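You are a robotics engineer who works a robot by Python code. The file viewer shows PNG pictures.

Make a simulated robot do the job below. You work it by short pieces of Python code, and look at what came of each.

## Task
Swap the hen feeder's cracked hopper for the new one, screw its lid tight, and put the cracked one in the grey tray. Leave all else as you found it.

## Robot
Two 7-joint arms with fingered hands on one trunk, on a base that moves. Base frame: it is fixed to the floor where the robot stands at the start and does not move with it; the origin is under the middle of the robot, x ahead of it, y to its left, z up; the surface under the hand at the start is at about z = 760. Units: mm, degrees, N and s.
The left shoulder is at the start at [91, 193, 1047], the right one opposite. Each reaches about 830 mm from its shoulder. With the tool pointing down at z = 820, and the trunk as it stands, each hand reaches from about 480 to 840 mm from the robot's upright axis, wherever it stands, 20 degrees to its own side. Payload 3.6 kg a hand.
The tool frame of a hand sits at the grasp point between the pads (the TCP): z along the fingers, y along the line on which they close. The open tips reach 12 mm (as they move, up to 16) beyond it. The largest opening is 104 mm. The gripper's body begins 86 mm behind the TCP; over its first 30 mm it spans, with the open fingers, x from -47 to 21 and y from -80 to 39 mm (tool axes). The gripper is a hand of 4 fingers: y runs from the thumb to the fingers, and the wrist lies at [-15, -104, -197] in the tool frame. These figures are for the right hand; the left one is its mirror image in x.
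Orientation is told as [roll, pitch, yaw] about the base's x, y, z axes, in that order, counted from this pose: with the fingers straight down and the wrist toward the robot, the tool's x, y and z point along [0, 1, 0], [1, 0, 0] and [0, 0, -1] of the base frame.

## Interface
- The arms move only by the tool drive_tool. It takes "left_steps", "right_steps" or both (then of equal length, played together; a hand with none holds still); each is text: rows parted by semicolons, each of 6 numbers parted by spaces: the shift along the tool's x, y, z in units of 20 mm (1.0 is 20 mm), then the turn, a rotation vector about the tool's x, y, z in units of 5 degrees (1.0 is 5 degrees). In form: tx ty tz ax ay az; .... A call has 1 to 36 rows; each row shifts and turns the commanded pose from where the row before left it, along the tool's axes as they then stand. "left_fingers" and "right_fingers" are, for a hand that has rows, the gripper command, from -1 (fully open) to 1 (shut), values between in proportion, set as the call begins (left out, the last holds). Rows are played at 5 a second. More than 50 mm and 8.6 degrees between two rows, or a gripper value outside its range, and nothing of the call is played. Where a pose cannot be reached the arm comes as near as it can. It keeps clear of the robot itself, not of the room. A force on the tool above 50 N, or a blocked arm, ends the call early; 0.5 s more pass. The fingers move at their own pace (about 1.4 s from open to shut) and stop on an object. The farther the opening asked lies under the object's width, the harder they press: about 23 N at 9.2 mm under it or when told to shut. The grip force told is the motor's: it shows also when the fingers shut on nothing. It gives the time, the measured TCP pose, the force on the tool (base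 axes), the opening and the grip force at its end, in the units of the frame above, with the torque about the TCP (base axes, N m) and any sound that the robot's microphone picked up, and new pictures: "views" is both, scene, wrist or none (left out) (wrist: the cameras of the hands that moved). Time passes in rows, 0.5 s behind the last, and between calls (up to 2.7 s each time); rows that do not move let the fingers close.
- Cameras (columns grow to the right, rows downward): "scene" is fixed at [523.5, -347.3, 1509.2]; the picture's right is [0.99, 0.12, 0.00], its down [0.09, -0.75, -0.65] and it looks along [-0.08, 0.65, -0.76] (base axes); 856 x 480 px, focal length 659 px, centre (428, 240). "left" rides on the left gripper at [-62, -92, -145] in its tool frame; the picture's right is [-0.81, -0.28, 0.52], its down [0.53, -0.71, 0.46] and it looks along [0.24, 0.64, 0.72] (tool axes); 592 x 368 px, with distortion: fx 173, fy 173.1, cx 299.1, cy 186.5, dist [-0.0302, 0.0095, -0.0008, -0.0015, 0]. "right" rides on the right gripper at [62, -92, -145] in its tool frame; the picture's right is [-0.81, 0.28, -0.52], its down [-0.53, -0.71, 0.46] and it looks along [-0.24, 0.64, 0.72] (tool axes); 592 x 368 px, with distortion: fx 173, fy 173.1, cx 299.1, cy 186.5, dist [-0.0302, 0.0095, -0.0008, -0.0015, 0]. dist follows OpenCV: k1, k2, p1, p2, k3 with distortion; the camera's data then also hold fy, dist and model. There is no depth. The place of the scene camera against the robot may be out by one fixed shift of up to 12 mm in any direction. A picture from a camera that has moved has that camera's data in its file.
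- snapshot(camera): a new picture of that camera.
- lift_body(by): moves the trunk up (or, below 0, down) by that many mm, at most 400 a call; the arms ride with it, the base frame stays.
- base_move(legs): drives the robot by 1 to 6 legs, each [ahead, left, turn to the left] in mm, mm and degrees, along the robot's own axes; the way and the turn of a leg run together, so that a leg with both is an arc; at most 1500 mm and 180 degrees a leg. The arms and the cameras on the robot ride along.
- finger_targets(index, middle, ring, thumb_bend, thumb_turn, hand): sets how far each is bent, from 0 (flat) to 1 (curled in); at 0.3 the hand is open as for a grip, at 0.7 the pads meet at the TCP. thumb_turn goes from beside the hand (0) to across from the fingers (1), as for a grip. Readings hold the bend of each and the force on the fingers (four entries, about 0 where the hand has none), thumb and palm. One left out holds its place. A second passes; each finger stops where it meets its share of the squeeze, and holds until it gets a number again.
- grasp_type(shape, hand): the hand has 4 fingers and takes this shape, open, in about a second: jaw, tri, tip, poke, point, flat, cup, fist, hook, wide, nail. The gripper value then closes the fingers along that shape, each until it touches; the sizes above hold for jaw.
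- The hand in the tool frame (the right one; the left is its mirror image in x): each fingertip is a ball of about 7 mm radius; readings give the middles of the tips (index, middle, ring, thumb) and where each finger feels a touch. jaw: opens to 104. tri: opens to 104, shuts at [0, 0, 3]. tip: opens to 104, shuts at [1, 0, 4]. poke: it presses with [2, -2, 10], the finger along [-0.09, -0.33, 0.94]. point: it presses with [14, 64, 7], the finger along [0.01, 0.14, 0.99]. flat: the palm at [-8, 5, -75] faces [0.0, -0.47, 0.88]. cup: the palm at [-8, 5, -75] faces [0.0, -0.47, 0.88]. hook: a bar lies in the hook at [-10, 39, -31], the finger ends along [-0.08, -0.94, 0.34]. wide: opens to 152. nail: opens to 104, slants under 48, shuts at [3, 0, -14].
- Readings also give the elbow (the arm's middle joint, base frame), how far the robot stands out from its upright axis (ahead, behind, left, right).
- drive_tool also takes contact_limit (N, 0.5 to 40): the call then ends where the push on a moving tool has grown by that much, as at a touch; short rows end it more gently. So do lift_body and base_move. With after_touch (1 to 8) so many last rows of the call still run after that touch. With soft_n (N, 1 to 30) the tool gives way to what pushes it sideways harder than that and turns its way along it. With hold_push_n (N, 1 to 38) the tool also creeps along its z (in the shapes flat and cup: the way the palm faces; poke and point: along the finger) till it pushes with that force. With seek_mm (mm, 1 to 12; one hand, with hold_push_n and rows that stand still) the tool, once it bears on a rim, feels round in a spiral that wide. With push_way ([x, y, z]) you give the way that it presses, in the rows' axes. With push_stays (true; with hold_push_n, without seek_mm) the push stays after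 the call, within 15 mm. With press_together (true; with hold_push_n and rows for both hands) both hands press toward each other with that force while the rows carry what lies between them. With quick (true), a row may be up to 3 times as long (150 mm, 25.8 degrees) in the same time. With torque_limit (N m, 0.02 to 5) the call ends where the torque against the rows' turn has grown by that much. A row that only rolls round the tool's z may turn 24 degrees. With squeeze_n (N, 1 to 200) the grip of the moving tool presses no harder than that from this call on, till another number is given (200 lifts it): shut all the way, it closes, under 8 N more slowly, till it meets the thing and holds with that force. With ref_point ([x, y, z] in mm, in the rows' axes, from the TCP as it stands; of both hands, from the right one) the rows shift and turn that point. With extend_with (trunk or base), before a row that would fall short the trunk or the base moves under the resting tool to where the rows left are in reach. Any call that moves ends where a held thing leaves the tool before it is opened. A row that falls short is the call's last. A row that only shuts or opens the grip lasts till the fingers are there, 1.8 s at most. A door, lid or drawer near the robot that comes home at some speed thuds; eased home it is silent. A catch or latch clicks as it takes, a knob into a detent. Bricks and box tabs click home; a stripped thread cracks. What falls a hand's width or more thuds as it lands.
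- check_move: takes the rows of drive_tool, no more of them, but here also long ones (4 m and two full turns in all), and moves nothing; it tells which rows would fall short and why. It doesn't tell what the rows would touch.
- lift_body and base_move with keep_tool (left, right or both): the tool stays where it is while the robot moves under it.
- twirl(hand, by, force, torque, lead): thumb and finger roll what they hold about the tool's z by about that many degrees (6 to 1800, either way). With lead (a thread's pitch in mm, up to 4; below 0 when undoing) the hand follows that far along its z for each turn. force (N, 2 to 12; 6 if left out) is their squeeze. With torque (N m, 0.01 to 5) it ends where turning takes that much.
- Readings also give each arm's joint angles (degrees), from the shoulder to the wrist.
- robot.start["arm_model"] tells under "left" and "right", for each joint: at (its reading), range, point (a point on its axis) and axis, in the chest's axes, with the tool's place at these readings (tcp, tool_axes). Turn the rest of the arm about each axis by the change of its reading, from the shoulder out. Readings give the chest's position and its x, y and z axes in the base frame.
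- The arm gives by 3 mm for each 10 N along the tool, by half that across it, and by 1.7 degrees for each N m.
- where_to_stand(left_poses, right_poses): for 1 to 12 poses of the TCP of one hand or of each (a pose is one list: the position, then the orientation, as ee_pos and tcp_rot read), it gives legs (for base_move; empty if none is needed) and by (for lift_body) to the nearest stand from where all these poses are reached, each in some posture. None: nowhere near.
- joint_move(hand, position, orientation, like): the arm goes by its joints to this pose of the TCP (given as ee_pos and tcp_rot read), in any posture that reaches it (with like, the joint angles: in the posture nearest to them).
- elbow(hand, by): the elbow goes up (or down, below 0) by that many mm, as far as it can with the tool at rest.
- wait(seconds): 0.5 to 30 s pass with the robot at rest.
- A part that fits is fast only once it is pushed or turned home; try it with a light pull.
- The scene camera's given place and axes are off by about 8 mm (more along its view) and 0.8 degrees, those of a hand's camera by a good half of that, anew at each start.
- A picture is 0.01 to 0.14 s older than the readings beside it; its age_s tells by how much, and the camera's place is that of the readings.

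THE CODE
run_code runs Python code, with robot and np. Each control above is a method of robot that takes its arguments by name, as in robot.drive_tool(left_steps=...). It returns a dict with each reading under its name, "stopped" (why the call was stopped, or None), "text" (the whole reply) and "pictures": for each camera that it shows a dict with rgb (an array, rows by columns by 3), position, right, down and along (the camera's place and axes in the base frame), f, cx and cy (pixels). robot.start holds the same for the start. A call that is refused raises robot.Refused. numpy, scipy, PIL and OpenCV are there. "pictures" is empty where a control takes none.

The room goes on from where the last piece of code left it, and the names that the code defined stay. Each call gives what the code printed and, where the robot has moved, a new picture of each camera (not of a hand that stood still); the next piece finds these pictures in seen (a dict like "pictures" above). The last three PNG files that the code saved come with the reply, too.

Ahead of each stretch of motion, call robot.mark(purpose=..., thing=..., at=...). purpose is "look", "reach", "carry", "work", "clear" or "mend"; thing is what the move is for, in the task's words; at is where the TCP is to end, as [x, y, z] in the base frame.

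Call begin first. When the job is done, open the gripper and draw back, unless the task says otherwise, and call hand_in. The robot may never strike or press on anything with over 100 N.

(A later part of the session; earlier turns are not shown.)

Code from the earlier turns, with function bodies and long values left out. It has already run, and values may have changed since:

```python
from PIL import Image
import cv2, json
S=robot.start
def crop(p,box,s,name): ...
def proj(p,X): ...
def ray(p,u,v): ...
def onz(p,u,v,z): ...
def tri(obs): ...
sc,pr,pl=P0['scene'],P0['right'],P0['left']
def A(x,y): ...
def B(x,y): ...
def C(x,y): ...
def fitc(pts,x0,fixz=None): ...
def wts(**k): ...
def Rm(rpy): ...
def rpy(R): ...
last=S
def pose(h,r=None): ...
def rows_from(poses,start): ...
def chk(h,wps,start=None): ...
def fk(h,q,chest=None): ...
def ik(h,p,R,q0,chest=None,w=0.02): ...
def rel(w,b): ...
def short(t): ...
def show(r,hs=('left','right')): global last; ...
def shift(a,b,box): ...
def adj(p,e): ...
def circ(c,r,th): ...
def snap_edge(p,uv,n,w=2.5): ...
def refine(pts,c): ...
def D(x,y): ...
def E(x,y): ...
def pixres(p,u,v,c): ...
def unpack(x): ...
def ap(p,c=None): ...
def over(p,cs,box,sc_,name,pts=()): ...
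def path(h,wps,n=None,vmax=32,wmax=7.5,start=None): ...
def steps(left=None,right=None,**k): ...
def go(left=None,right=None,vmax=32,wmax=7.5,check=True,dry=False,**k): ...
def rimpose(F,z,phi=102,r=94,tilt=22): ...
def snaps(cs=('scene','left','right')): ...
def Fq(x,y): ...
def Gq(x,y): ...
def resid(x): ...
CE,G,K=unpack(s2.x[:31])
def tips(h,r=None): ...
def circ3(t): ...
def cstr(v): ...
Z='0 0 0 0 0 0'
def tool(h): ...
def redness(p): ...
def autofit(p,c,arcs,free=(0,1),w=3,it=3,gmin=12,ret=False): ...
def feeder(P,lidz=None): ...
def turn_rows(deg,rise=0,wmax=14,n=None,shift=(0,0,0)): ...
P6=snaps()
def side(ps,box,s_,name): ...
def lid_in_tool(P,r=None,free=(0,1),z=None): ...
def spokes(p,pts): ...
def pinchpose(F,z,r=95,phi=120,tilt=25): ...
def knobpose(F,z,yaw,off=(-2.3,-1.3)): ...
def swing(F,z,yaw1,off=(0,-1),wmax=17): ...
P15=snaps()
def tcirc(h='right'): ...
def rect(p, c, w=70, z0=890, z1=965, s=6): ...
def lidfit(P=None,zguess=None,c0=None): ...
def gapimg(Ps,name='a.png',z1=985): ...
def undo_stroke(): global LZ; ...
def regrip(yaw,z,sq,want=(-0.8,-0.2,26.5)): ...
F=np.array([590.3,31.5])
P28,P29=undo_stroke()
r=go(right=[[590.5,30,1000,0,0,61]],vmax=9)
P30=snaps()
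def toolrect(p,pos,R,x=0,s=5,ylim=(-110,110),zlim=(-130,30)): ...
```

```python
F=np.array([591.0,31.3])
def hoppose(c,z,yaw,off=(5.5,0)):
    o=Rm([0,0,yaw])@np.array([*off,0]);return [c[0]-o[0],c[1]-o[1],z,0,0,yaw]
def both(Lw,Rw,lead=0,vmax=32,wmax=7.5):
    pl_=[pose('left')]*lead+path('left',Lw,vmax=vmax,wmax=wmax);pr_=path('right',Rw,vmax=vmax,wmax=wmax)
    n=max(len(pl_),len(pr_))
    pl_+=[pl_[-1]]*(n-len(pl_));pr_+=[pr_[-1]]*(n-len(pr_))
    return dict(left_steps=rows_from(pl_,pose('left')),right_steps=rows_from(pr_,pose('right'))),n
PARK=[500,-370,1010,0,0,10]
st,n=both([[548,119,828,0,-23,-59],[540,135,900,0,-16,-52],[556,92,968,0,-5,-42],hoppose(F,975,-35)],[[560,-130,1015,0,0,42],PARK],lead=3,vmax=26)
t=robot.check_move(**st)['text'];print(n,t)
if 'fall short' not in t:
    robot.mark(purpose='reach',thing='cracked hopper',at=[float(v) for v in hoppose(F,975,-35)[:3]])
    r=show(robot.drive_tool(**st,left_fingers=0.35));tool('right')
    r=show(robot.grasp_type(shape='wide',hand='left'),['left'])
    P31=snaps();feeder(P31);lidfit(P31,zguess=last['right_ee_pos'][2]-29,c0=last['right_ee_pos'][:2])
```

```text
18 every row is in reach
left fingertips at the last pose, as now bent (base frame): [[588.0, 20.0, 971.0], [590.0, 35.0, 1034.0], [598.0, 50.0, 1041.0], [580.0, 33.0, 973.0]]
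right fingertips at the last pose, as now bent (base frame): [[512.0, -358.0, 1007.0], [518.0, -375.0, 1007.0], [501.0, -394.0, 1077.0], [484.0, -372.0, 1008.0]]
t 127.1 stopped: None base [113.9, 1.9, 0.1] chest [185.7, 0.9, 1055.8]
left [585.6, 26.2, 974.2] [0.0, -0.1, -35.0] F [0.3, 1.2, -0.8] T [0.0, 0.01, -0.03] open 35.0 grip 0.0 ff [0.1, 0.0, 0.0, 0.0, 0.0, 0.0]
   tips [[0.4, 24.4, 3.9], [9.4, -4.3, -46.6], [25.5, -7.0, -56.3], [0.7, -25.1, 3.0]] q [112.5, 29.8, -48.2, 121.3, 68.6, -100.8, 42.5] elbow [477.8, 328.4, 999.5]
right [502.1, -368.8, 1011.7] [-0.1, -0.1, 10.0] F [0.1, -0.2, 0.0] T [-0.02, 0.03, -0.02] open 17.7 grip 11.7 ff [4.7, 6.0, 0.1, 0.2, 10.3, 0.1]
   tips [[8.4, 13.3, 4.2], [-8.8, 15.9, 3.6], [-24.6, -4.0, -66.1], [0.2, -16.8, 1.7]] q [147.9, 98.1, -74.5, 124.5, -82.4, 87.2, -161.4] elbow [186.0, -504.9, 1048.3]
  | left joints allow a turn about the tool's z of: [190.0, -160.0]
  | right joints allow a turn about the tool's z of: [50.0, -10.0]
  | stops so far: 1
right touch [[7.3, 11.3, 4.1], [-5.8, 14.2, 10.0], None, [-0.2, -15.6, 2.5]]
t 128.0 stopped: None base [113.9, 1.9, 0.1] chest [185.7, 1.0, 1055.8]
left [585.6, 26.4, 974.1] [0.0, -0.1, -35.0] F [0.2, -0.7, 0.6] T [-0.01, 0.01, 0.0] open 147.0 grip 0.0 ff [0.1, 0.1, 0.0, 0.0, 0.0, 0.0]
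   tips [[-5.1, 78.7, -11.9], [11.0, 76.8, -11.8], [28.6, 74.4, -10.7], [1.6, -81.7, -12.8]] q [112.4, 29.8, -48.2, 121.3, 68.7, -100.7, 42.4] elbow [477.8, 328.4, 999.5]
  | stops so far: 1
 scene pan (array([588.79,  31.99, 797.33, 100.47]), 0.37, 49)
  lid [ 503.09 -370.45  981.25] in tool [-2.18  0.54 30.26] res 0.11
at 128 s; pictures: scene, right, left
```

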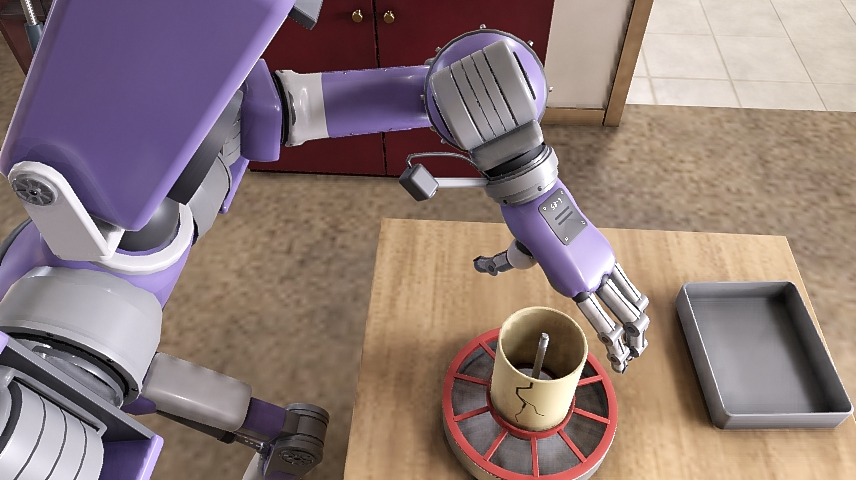

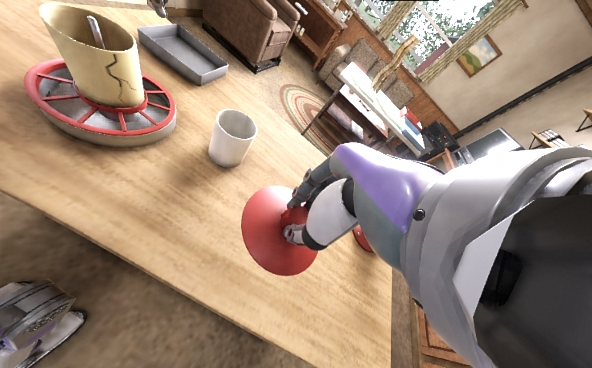

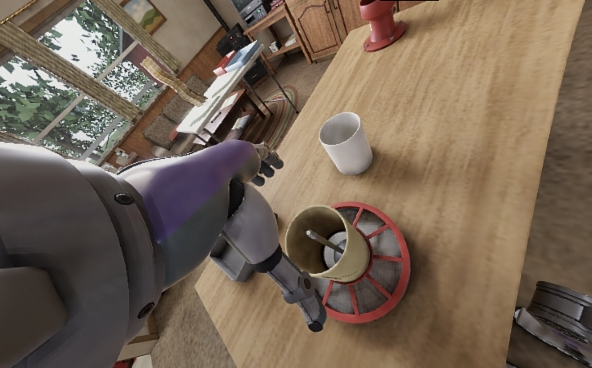

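```python
P=P31
print('scene top',autofit(ap(P['scene']),[590,31,918,44.3],[(0,360)],w=3,free=(0,1)),autofit(ap(P['scene']),[590,31,918,44.3],[(0,360)],w=3,free=(0,1,3)))
print('left top',autofit(ap(P['left']),[590,31,918,44.3],[(0,360)],w=3,free=(0,1)),autofit(ap(P['left']),[590,31,918,44.3],[(0,360)],w=3,free=(0,1,2)))
print('left pan',autofit(ap(P['left']),[589,32,*G['pan'][2:]],[(150,290)],w=3))
print('left new',autofit(ap(P['left']),G['ntop'],[(0,360)],w=3),autofit(ap(P['left']),G['ntop'],[(0,360)],w=3,free=(0,1,2)))
cs=[[589.5,31.5,918,44.3],[589.5,31.5,937,4],[589.5,31.5,*G['pan'][2:]],G['ntop'],G['nbot']]
over(ap(P['scene']),cs,(430,290,640,480),5,'a.png');over(ap(P['left']),cs,(270,100,430,340),4.5,'b.png',tips('left'))
side([P29['right'],P30['right'],P31['right']],(235,175,335,285),4.5,'c.png')
```

```text
scene top (array([589.45,  33.9 , 918.  ,  44.3 ]), 0.62, 90) (array([587.7 ,  33.53, 918.  ,  43.26]), 0.34, 90)
left top (array([590.12,  36.9 , 918.  ,  44.3 ]), 0.65, 90) (array([593.85,  35.66, 910.67,  44.3 ]), 0.19, 90)
left pan (array([586.82,  34.28, 797.33, 100.47]), 0.14, 35)
left new (array([ 689.99, -178.56,  872.74,   44.29]), 0.24, 90) (array([ 692.78, -181.78,  868.75,   44.29]), 0.26, 90)
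at 128 s; pictures: a.png, b.png, c.png
```

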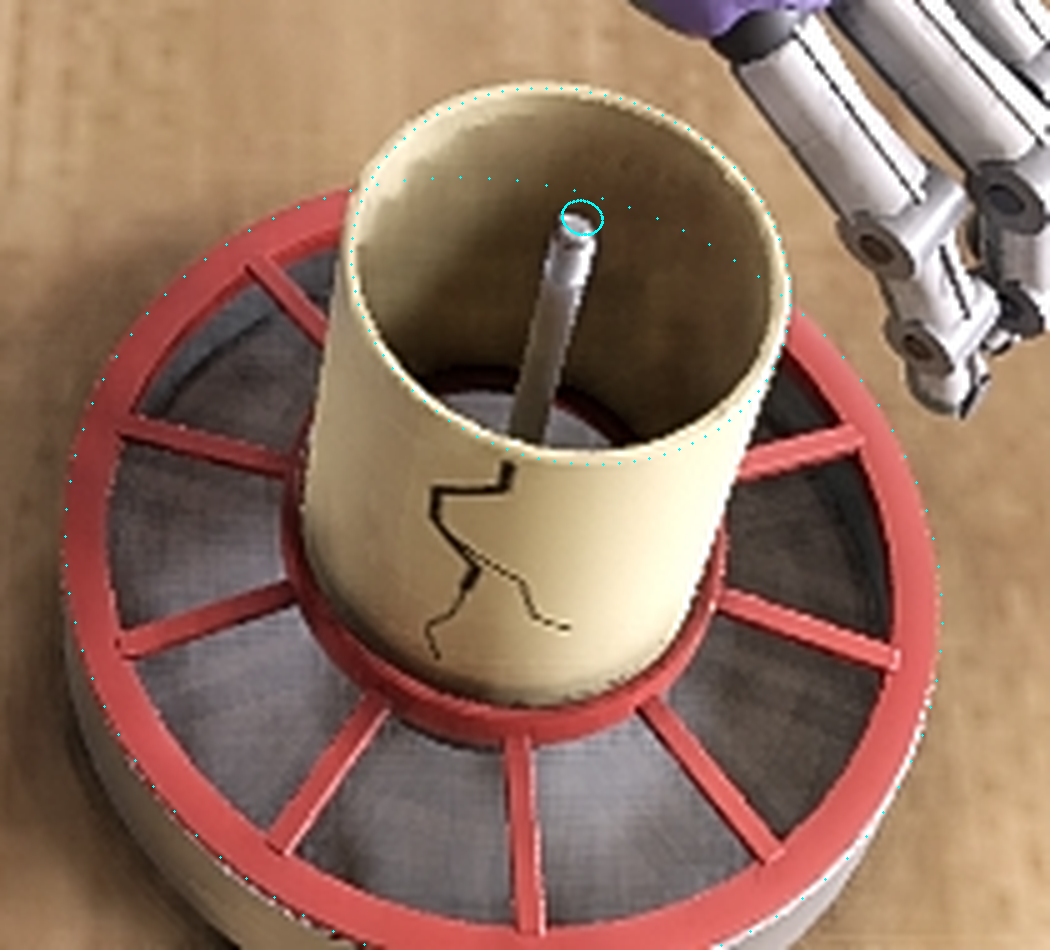

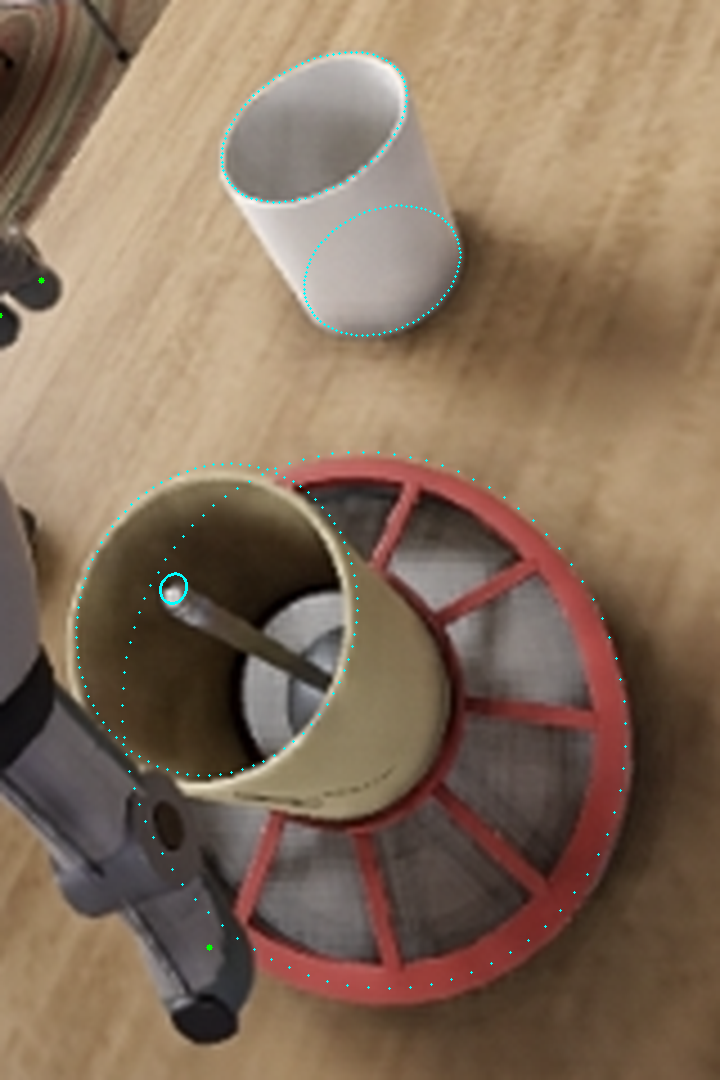

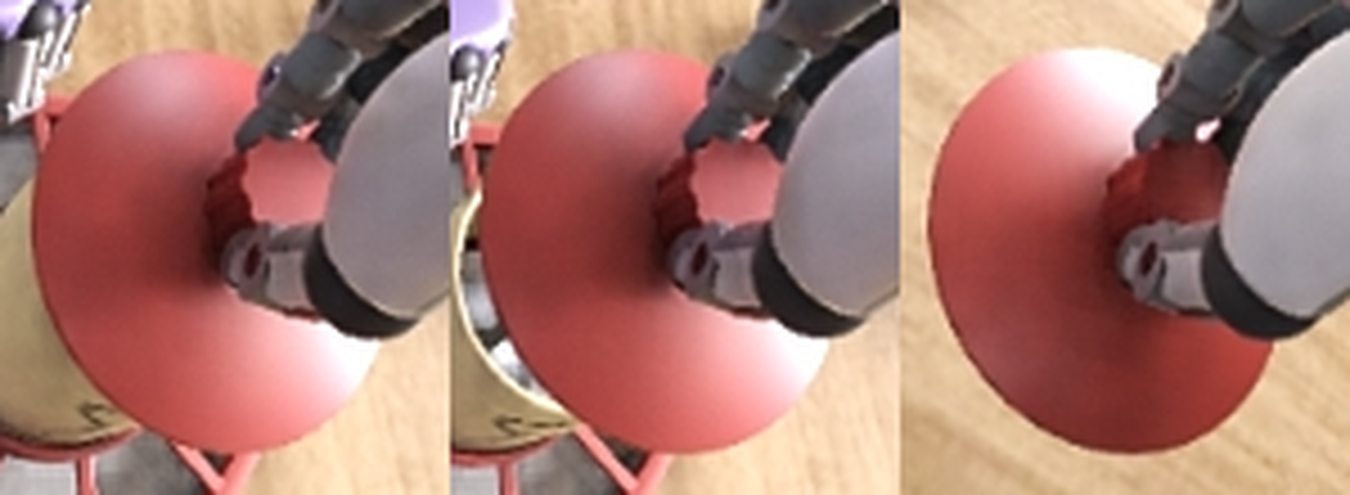

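```python
H=np.array([588.7,33.8])
robot.mark(purpose='reach',thing='cracked hopper',at=[float(v) for v in hoppose(H,903,-35)[:3]])
r=go([hoppose(H,945,-35),hoppose(H,903,-35)],vmax=15,left_fingers=-0.65);tool('left')
P32=snaps()
if not r['stopped'] and abs(np.array(r['left_contact_force'])).max()<2.5:
    r=show(robot.drive_tool(left_steps=Z,left_fingers=1,squeeze_n=10),['left']);tool('left')
P33=snaps()
side([P32['scene'],P33['scene']],(450,270,640,470),3.5,'a.png');side([P32['left'],P33['left']],(230,120,420,340),3.5,'b.png')
```

```text
7 rows
t 129.8 stopped: None base [113.9, 1.9, 0.1] chest [184.3, -0.6, 1057.9]
left [586.7, 29.1, 904.1] [0.1, -0.1, -35.0] F [0.4, -0.1, 0.0] T [-0.02, -0.02, 0.01] open 125.2 grip 0.1 ff [0.1, 0.0, 0.0, 0.0, 0.0, 0.0]
   tips [[-5.4, 68.7, -2.7], [11.0, 70.3, -2.0], [27.5, 69.2, -6.0], [0.1, -70.3, -4.7]] q [103.0, 33.9, -53.1, 125.7, 60.1, -93.5, 41.7] elbow [457.2, 347.8, 958.5]
  | left joints allow a turn about the tool's z of: [200.0, -160.0]
  | stops so far: 1
left touch None
t 131.3 stopped: None base [113.9, 1.9, 0.1] chest [184.3, -0.6, 1057.9]
left [586.6, 28.9, 904.7] [0.0, 0.0, -35.0] F [0.5, -0.6, 2.7] T [0.0, 0.07, 0.01] open 95.7 grip 0.0 ff [3.6, 0.0, 0.1, 0.0, 2.9, 0.0]
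   tips [[-6.3, 55.2, 3.6], [11.7, 48.3, 4.2], [27.4, 49.0, -0.3], [0.3, -63.1, -0.3]] q [103.1, 33.8, -53.1, 125.6, 60.3, -93.5, 41.7] elbow [459.4, 350.7, 959.0]
  | left joints allow a turn about the tool's z of: [200.0, -160.0]
  | stops so far: 1
left touch [[-5.9, 41.4, -16.3], None, None, [-0.1, -46.0, -16.3]]
at 131 s; pictures: scene, left, a.png, b.png
```

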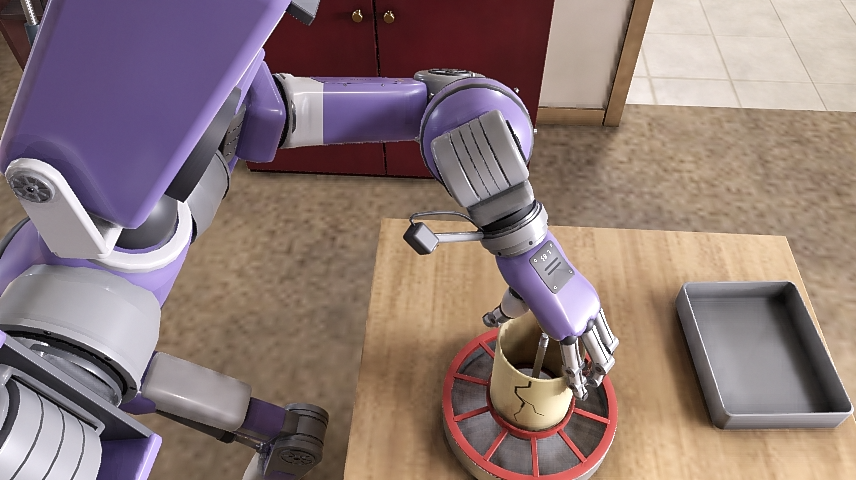

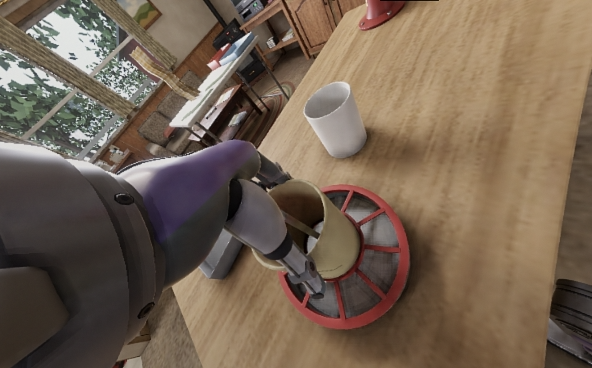

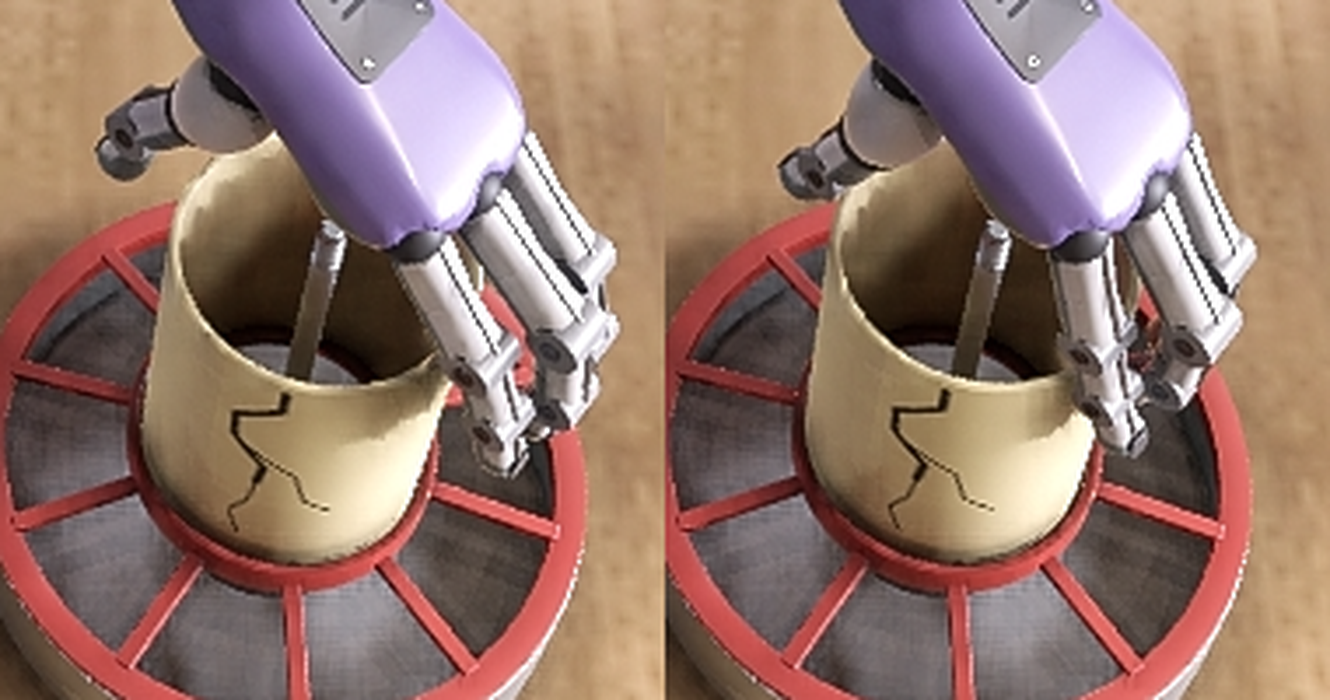

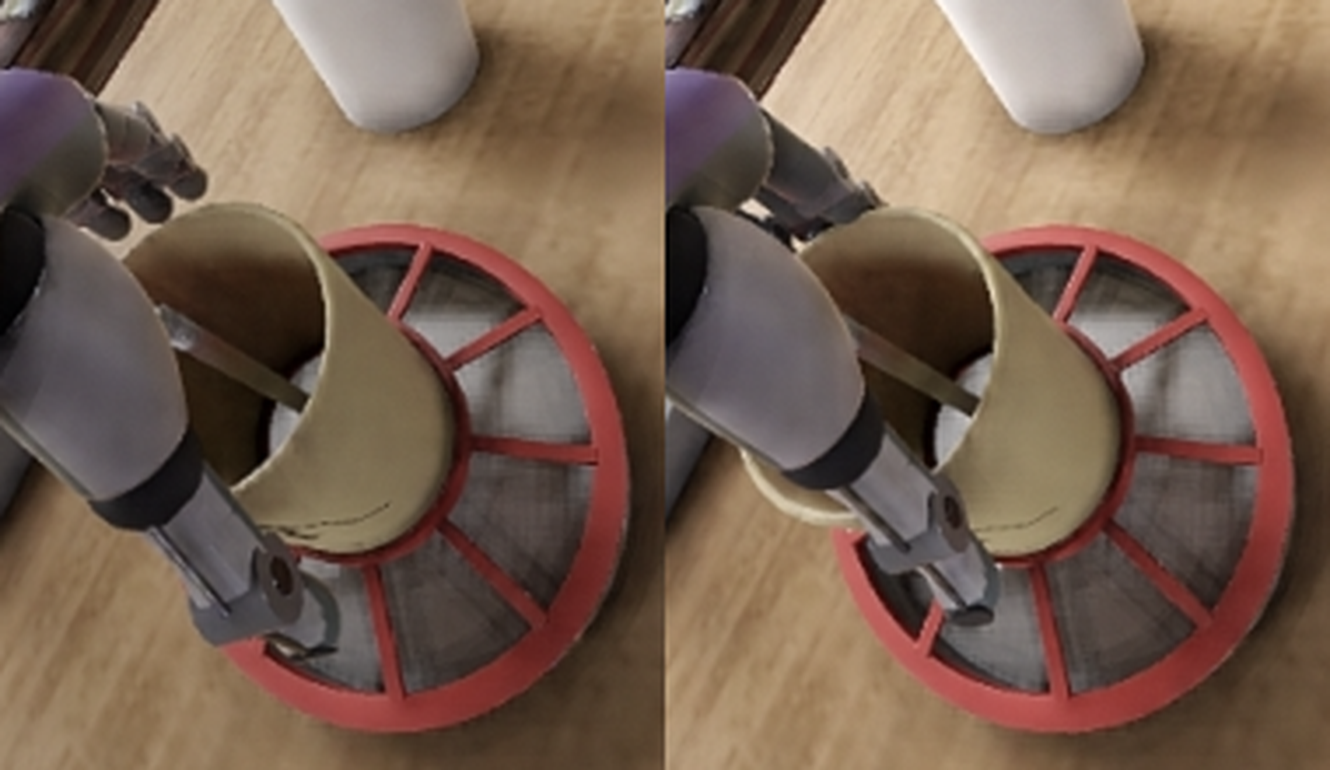

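```python
r=show(robot.drive_tool(left_steps='; '.join([Z]*3),left_fingers=1),['left']);tool('left')
P34=snaps()
side([P33['scene'],P34['scene']],(450,270,640,470),3.5,'a.png')
```

```text
t 132.1 stopped: None base [113.8, 1.9, 0.1] chest [184.1, -0.6, 1058.0]
left [586.3, 29.1, 904.9] [0.0, 0.0, -35.0] F [0.0, 0.5, 2.9] T [0.04, 0.12, -0.01] open 91.9 grip 10.1 ff [5.5, 4.9, 0.0, 0.0, 11.0, 0.0]
   tips [[-6.1, 52.0, 5.4], [11.3, 48.1, 4.1], [26.5, 45.4, -0.4], [-0.4, -57.1, 2.5]] q [103.1, 33.8, -53.1, 125.6, 60.3, -93.6, 41.7] elbow [459.4, 350.7, 959.0]
  | left joints allow a turn about the tool's z of: [200.0, -160.0]
  | stops so far: 1
left touch [[-5.8, 41.9, -15.0], [9.6, 43.3, 3.5], None, [0.5, -44.2, -14.4]]
at 132 s; pictures: scene, left, a.png
```

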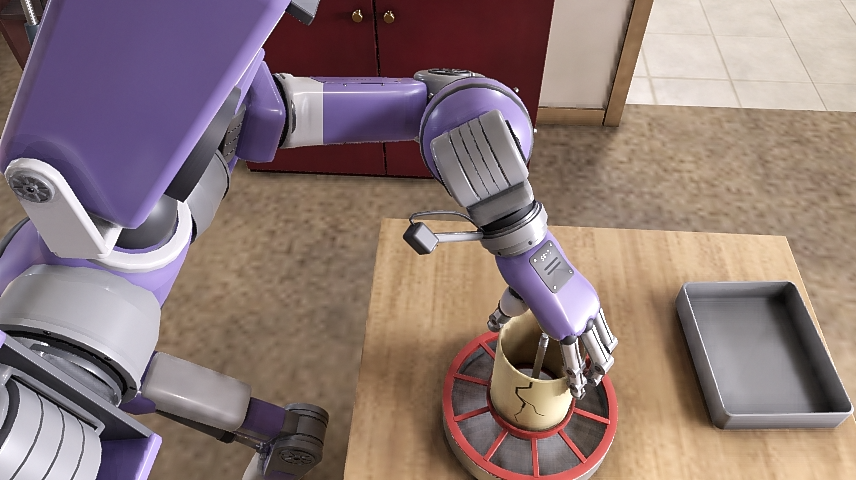

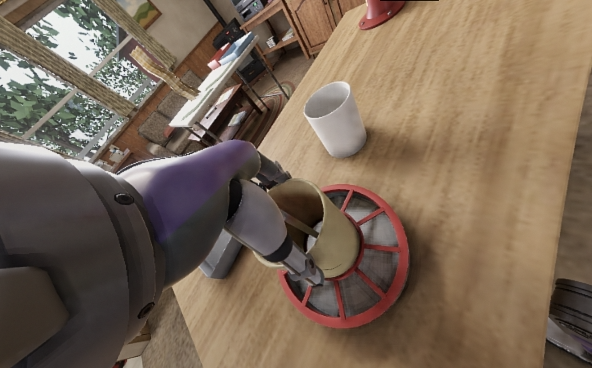

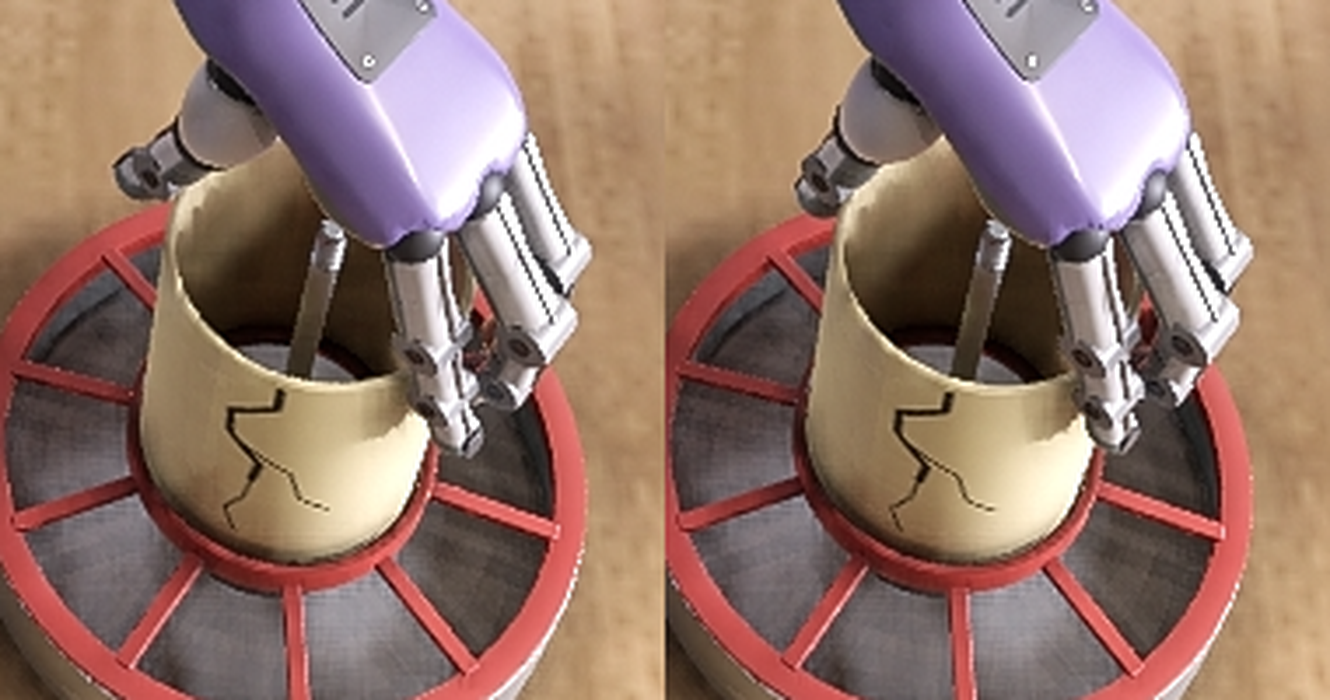

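```python
robot.mark(purpose='carry',thing='cracked hopper',at=[586,29,935])
p,R=pose('left')
r=go([[p[0],p[1],p[2]+30,0,0,-35]],vmax=7);tool('left')
P35=snaps()
crop(P35['scene'],(430,260,640,480),4.5,'a.png');crop(P35['left'],(230,140,420,340),4.5,'b.png');crop(P35['right'],(10,0,190,150),5,'c.png')
```

```text
7 rows
t 133.8 stopped: None base [113.9, 1.9, 0.1] chest [184.3, -0.6, 1057.9]
left [586.0, 28.5, 933.0] [0.0, -0.1, -35.0] F [-0.1, -0.5, -1.5] T [0.01, -0.03, -0.02] open 91.9 grip 9.8 ff [4.4, 5.2, 0.0, 0.0, 9.4, 0.0]
   tips [[-5.1, 49.7, 5.1], [10.5, 46.7, 4.5], [26.2, 45.0, 0.4], [-0.2, -57.4, 1.9]] q [106.7, 32.6, -50.9, 124.3, 64.0, -96.4, 41.9] elbow [466.4, 340.7, 976.4]
  | left joints allow a turn about the tool's z of: [200.0, -160.0]
  | stops so far: 1
left touch [[-6.1, 41.1, -15.3], [10.0, 42.4, 4.4], None, [0.5, -45.9, -11.9]]
at 134 s; pictures: scene, left, a.png, b.png, c.png
```

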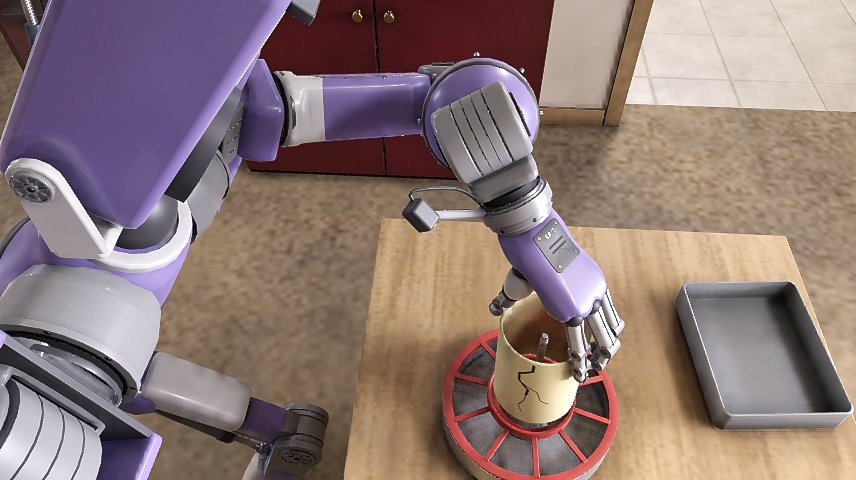

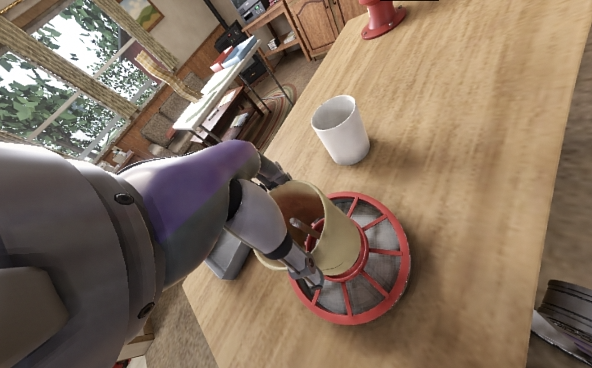

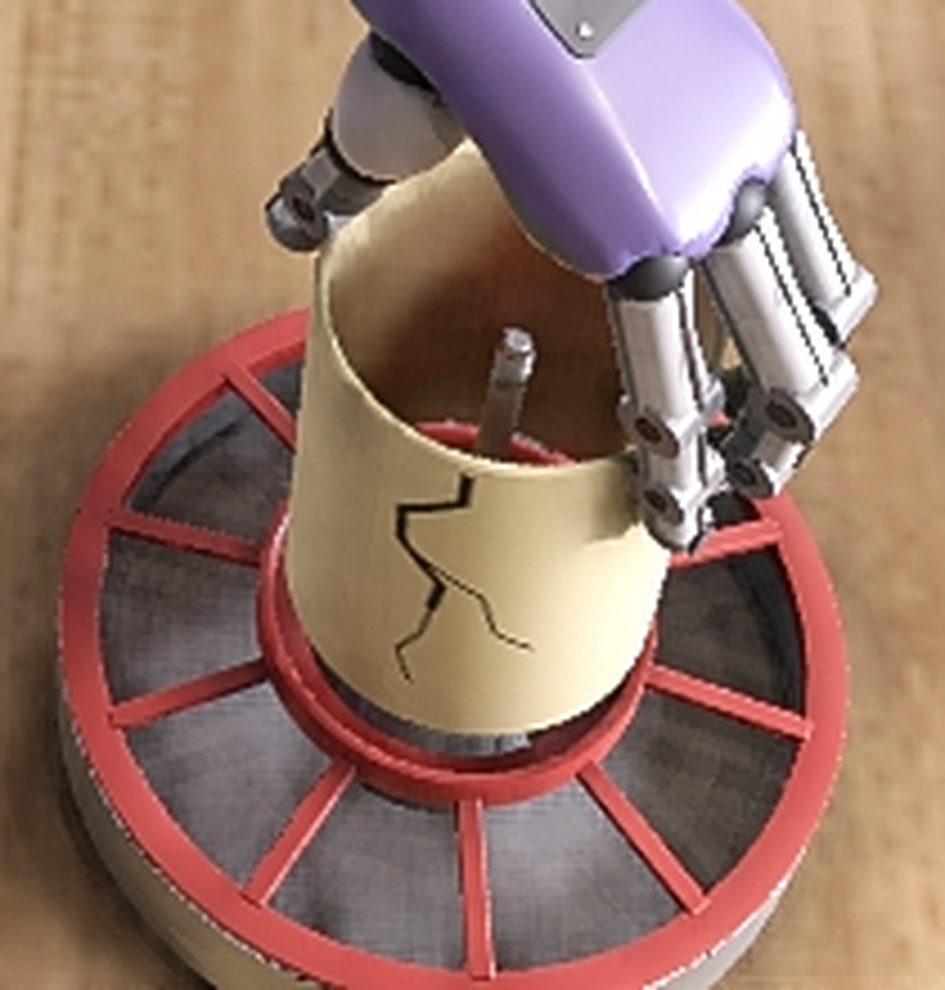

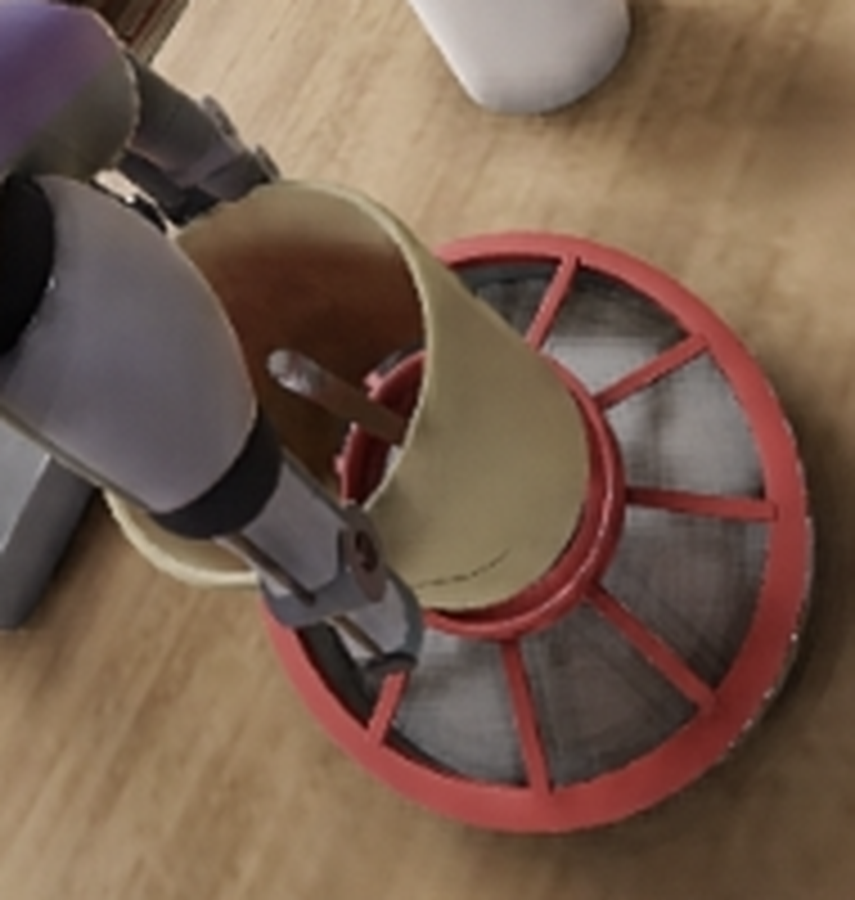

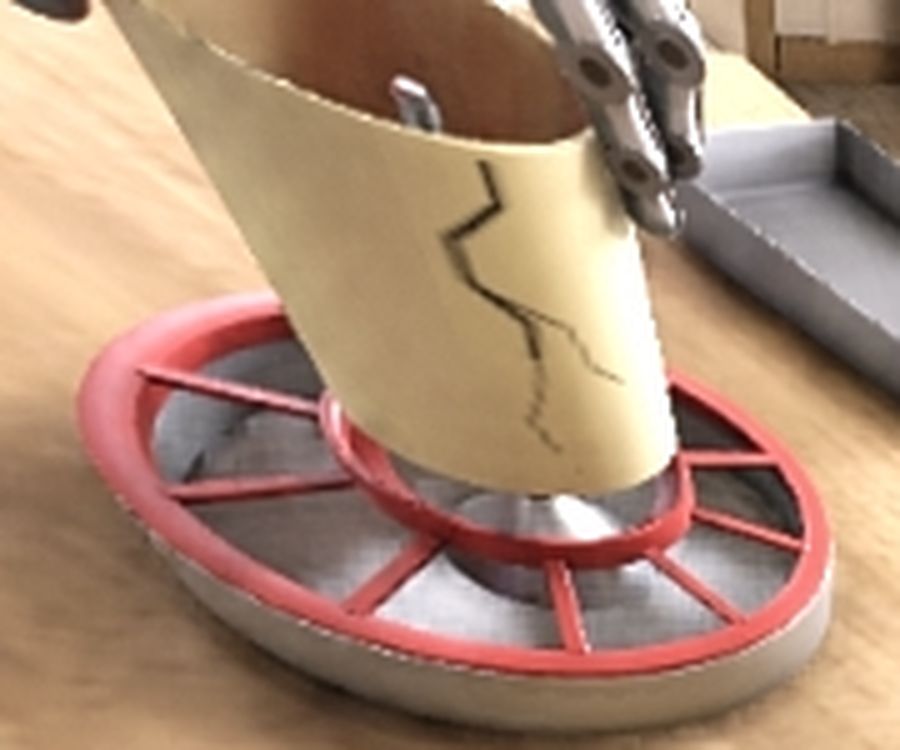

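```python
T=np.array([869,141.])
robot.mark(purpose='carry',thing='cracked hopper',at=[869,135,862])
r=go([[586,29,1000,0,0,-35],[590,30,1062,0,0,-34],[680,65,1062,0,0,-24],[810,115,975,0,0,-12],hoppose(T,915,-8),hoppose(T,880,-8)],vmax=25);tool('left');tool('right')
P36=snaps();lidfit(P36,zguess=last['right_ee_pos'][2]-29,c0=last['right_ee_pos'][:2])
crop(P36['scene'],(650,220,856,450),4.5,'a.png');crop(P36['scene'],(430,310,640,480),5,'b.png')
```

```text
23 rows
t 138.8 stopped: None base [113.9, 1.9, 0.1] chest [184.4, -0.6, 1057.8]
left [870.0, 136.1, 882.1] [0.1, 0.2, -8.0] F [0.4, 0.1, -1.4] T [0.02, 0.0, 0.01] open 91.9 grip 10.6 ff [4.2, 5.4, 0.0, 0.1, 9.6, 0.0]
   tips [[-5.1, 49.1, 5.2], [10.5, 46.7, 4.5], [26.2, 45.0, 0.4], [0.1, -55.6, 3.3]] q [117.1, 17.8, -60.1, 49.3, 54.1, -69.7, 18.6] elbow [503.2, 265.8, 1018.4]
  | left joints allow a turn about the tool's z of: [30.0, -50.0]
  | stops so far: 1
left touch [[-5.6, 41.1, -15.5], [9.9, 43.8, 3.6], None, [-0.1, -45.6, -11.3]]
right touch [[8.0, 10.8, 3.7], [-6.0, 14.3, 10.3], None, [0.1, -14.9, 2.9]]
  lid [ 501.39 -370.29  981.71] in tool [-1.99 -0.23 29.1 ] res 0.15
at 139 s; pictures: scene, left, a.png, b.png
```

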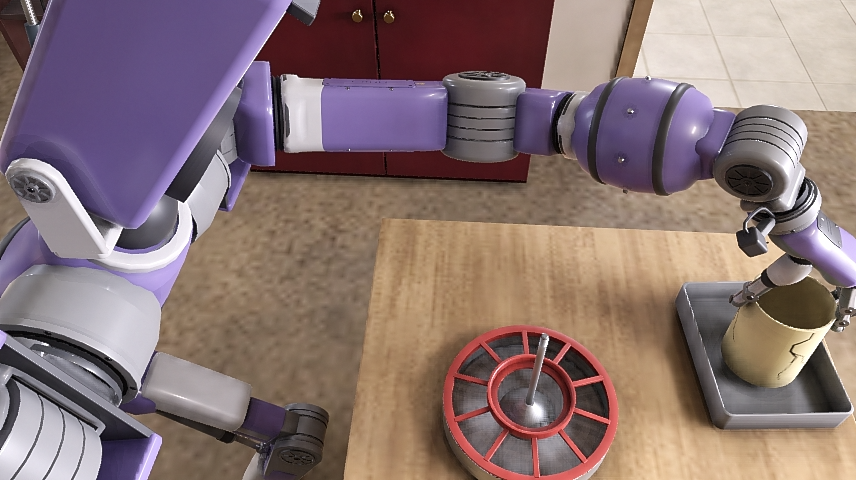

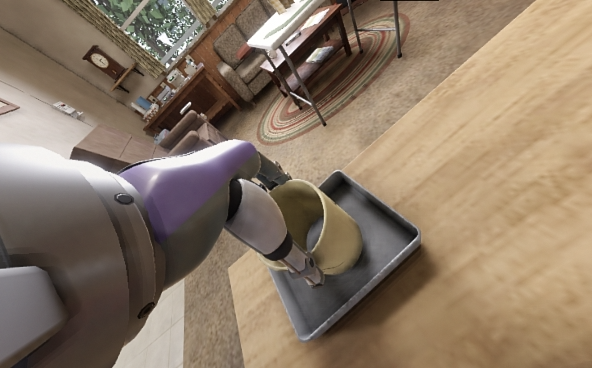

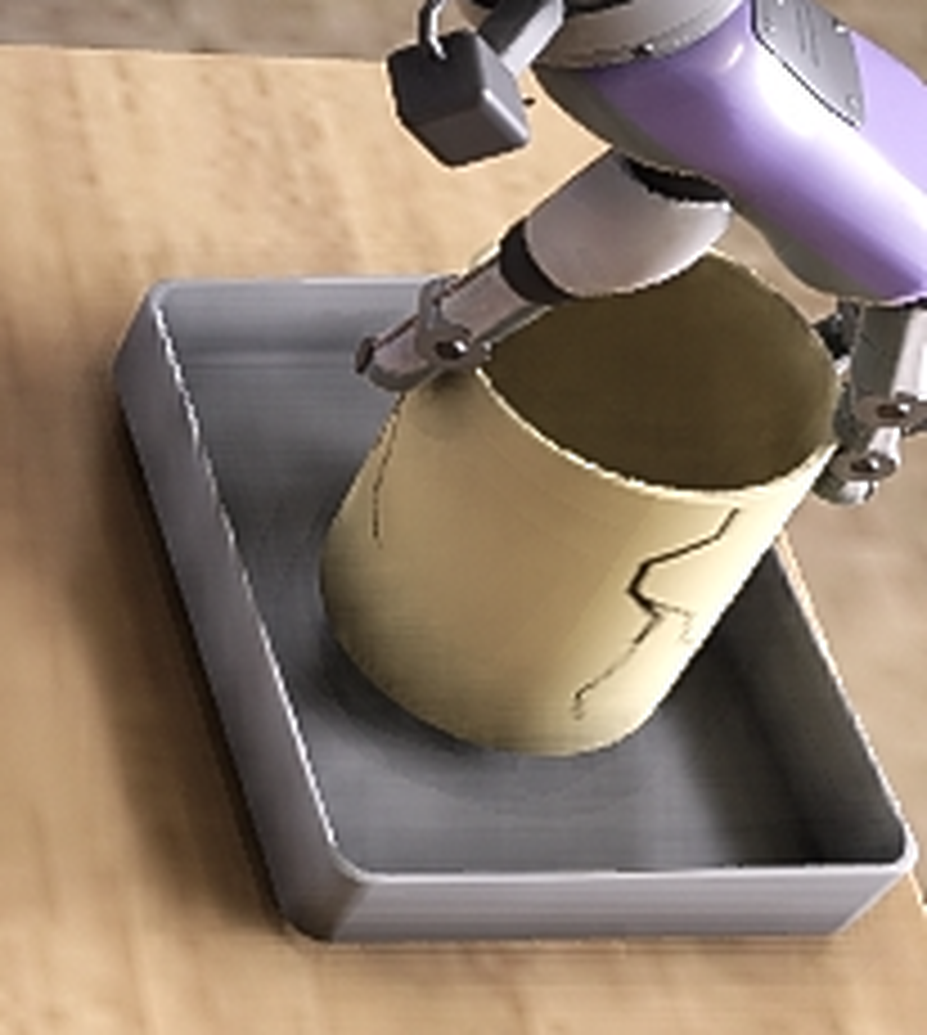

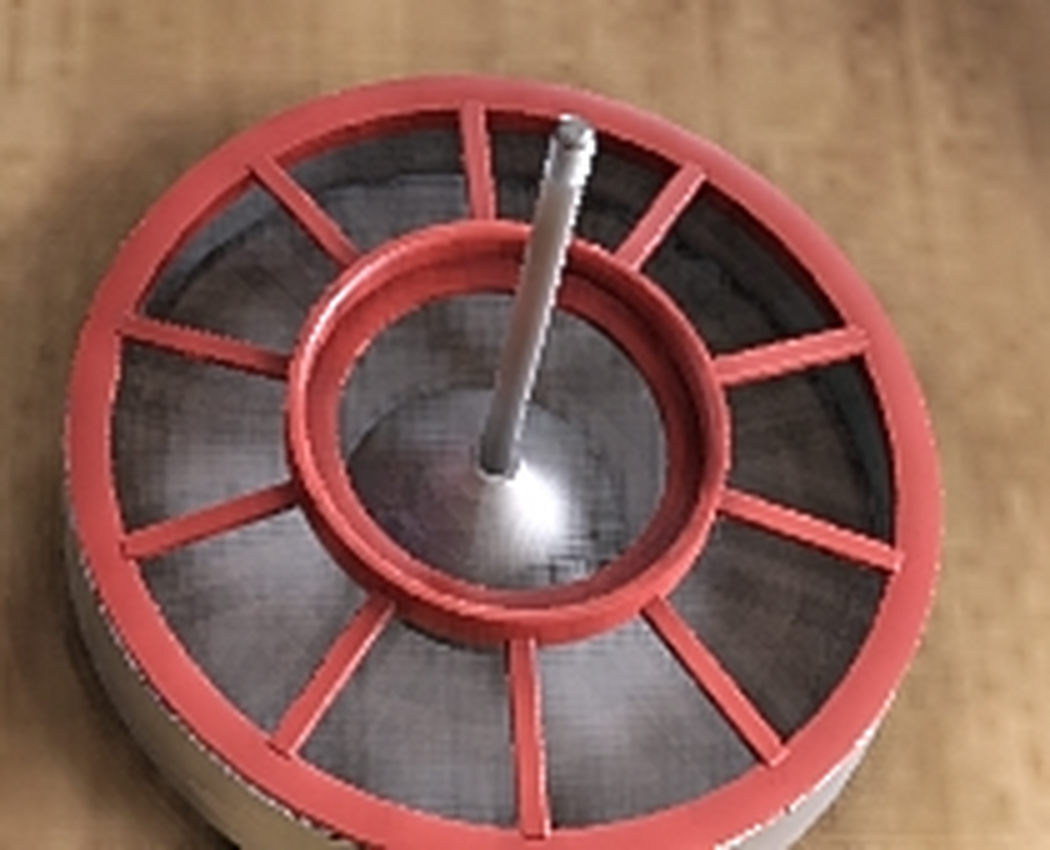

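```python
r=show(robot.drive_tool(left_steps='; '.join(['0 0 0.2 0 0 0']*4+['0 0 0.1 0 0 0']*7),contact_limit=3),['left']);tool('left')
P37=snaps();crop(P37['scene'],(650,220,856,450),4.5,'a.png')
```

```text
t 140.5 stopped: stopped in row 6 (left hand): the force on the tool changed by as much as was asked; the commanded pose now lies on the row's line, as far along as the tool got base [113.9, 1.9, 0.1] chest [184.2, -0.6, 1057.8]
left [868.2, 136.5, 866.2] [0.1, 0.3, -8.1] F [1.5, -0.3, 1.3] T [0.02, 0.09, -0.01] open 92.0 grip 10.1 ff [3.6, 5.2, 0.0, 0.1, 9.5, 0.1]
   tips [[-5.9, 50.1, 4.5], [11.5, 47.0, 4.1], [26.2, 45.0, 0.4], [0.0, -55.3, 3.3]] q [115.5, 18.0, -60.0, 49.9, 53.4, -68.6, 19.0] elbow [506.5, 266.1, 1005.7]
  | left joints allow a turn about the tool's z of: [30.0, -50.0]
  | stops so far: 1
  | stopped in row 6 (left hand): the force on the tool changed by as much as was asked; the commanded pose now lies on the row's line, as far along as the tool got
left touch [[-5.6, 41.2, -13.9], [11.2, 43.2, 4.3], None, [0.1, -45.6, -11.7]]
at 141 s; pictures: scene, left, a.png
```

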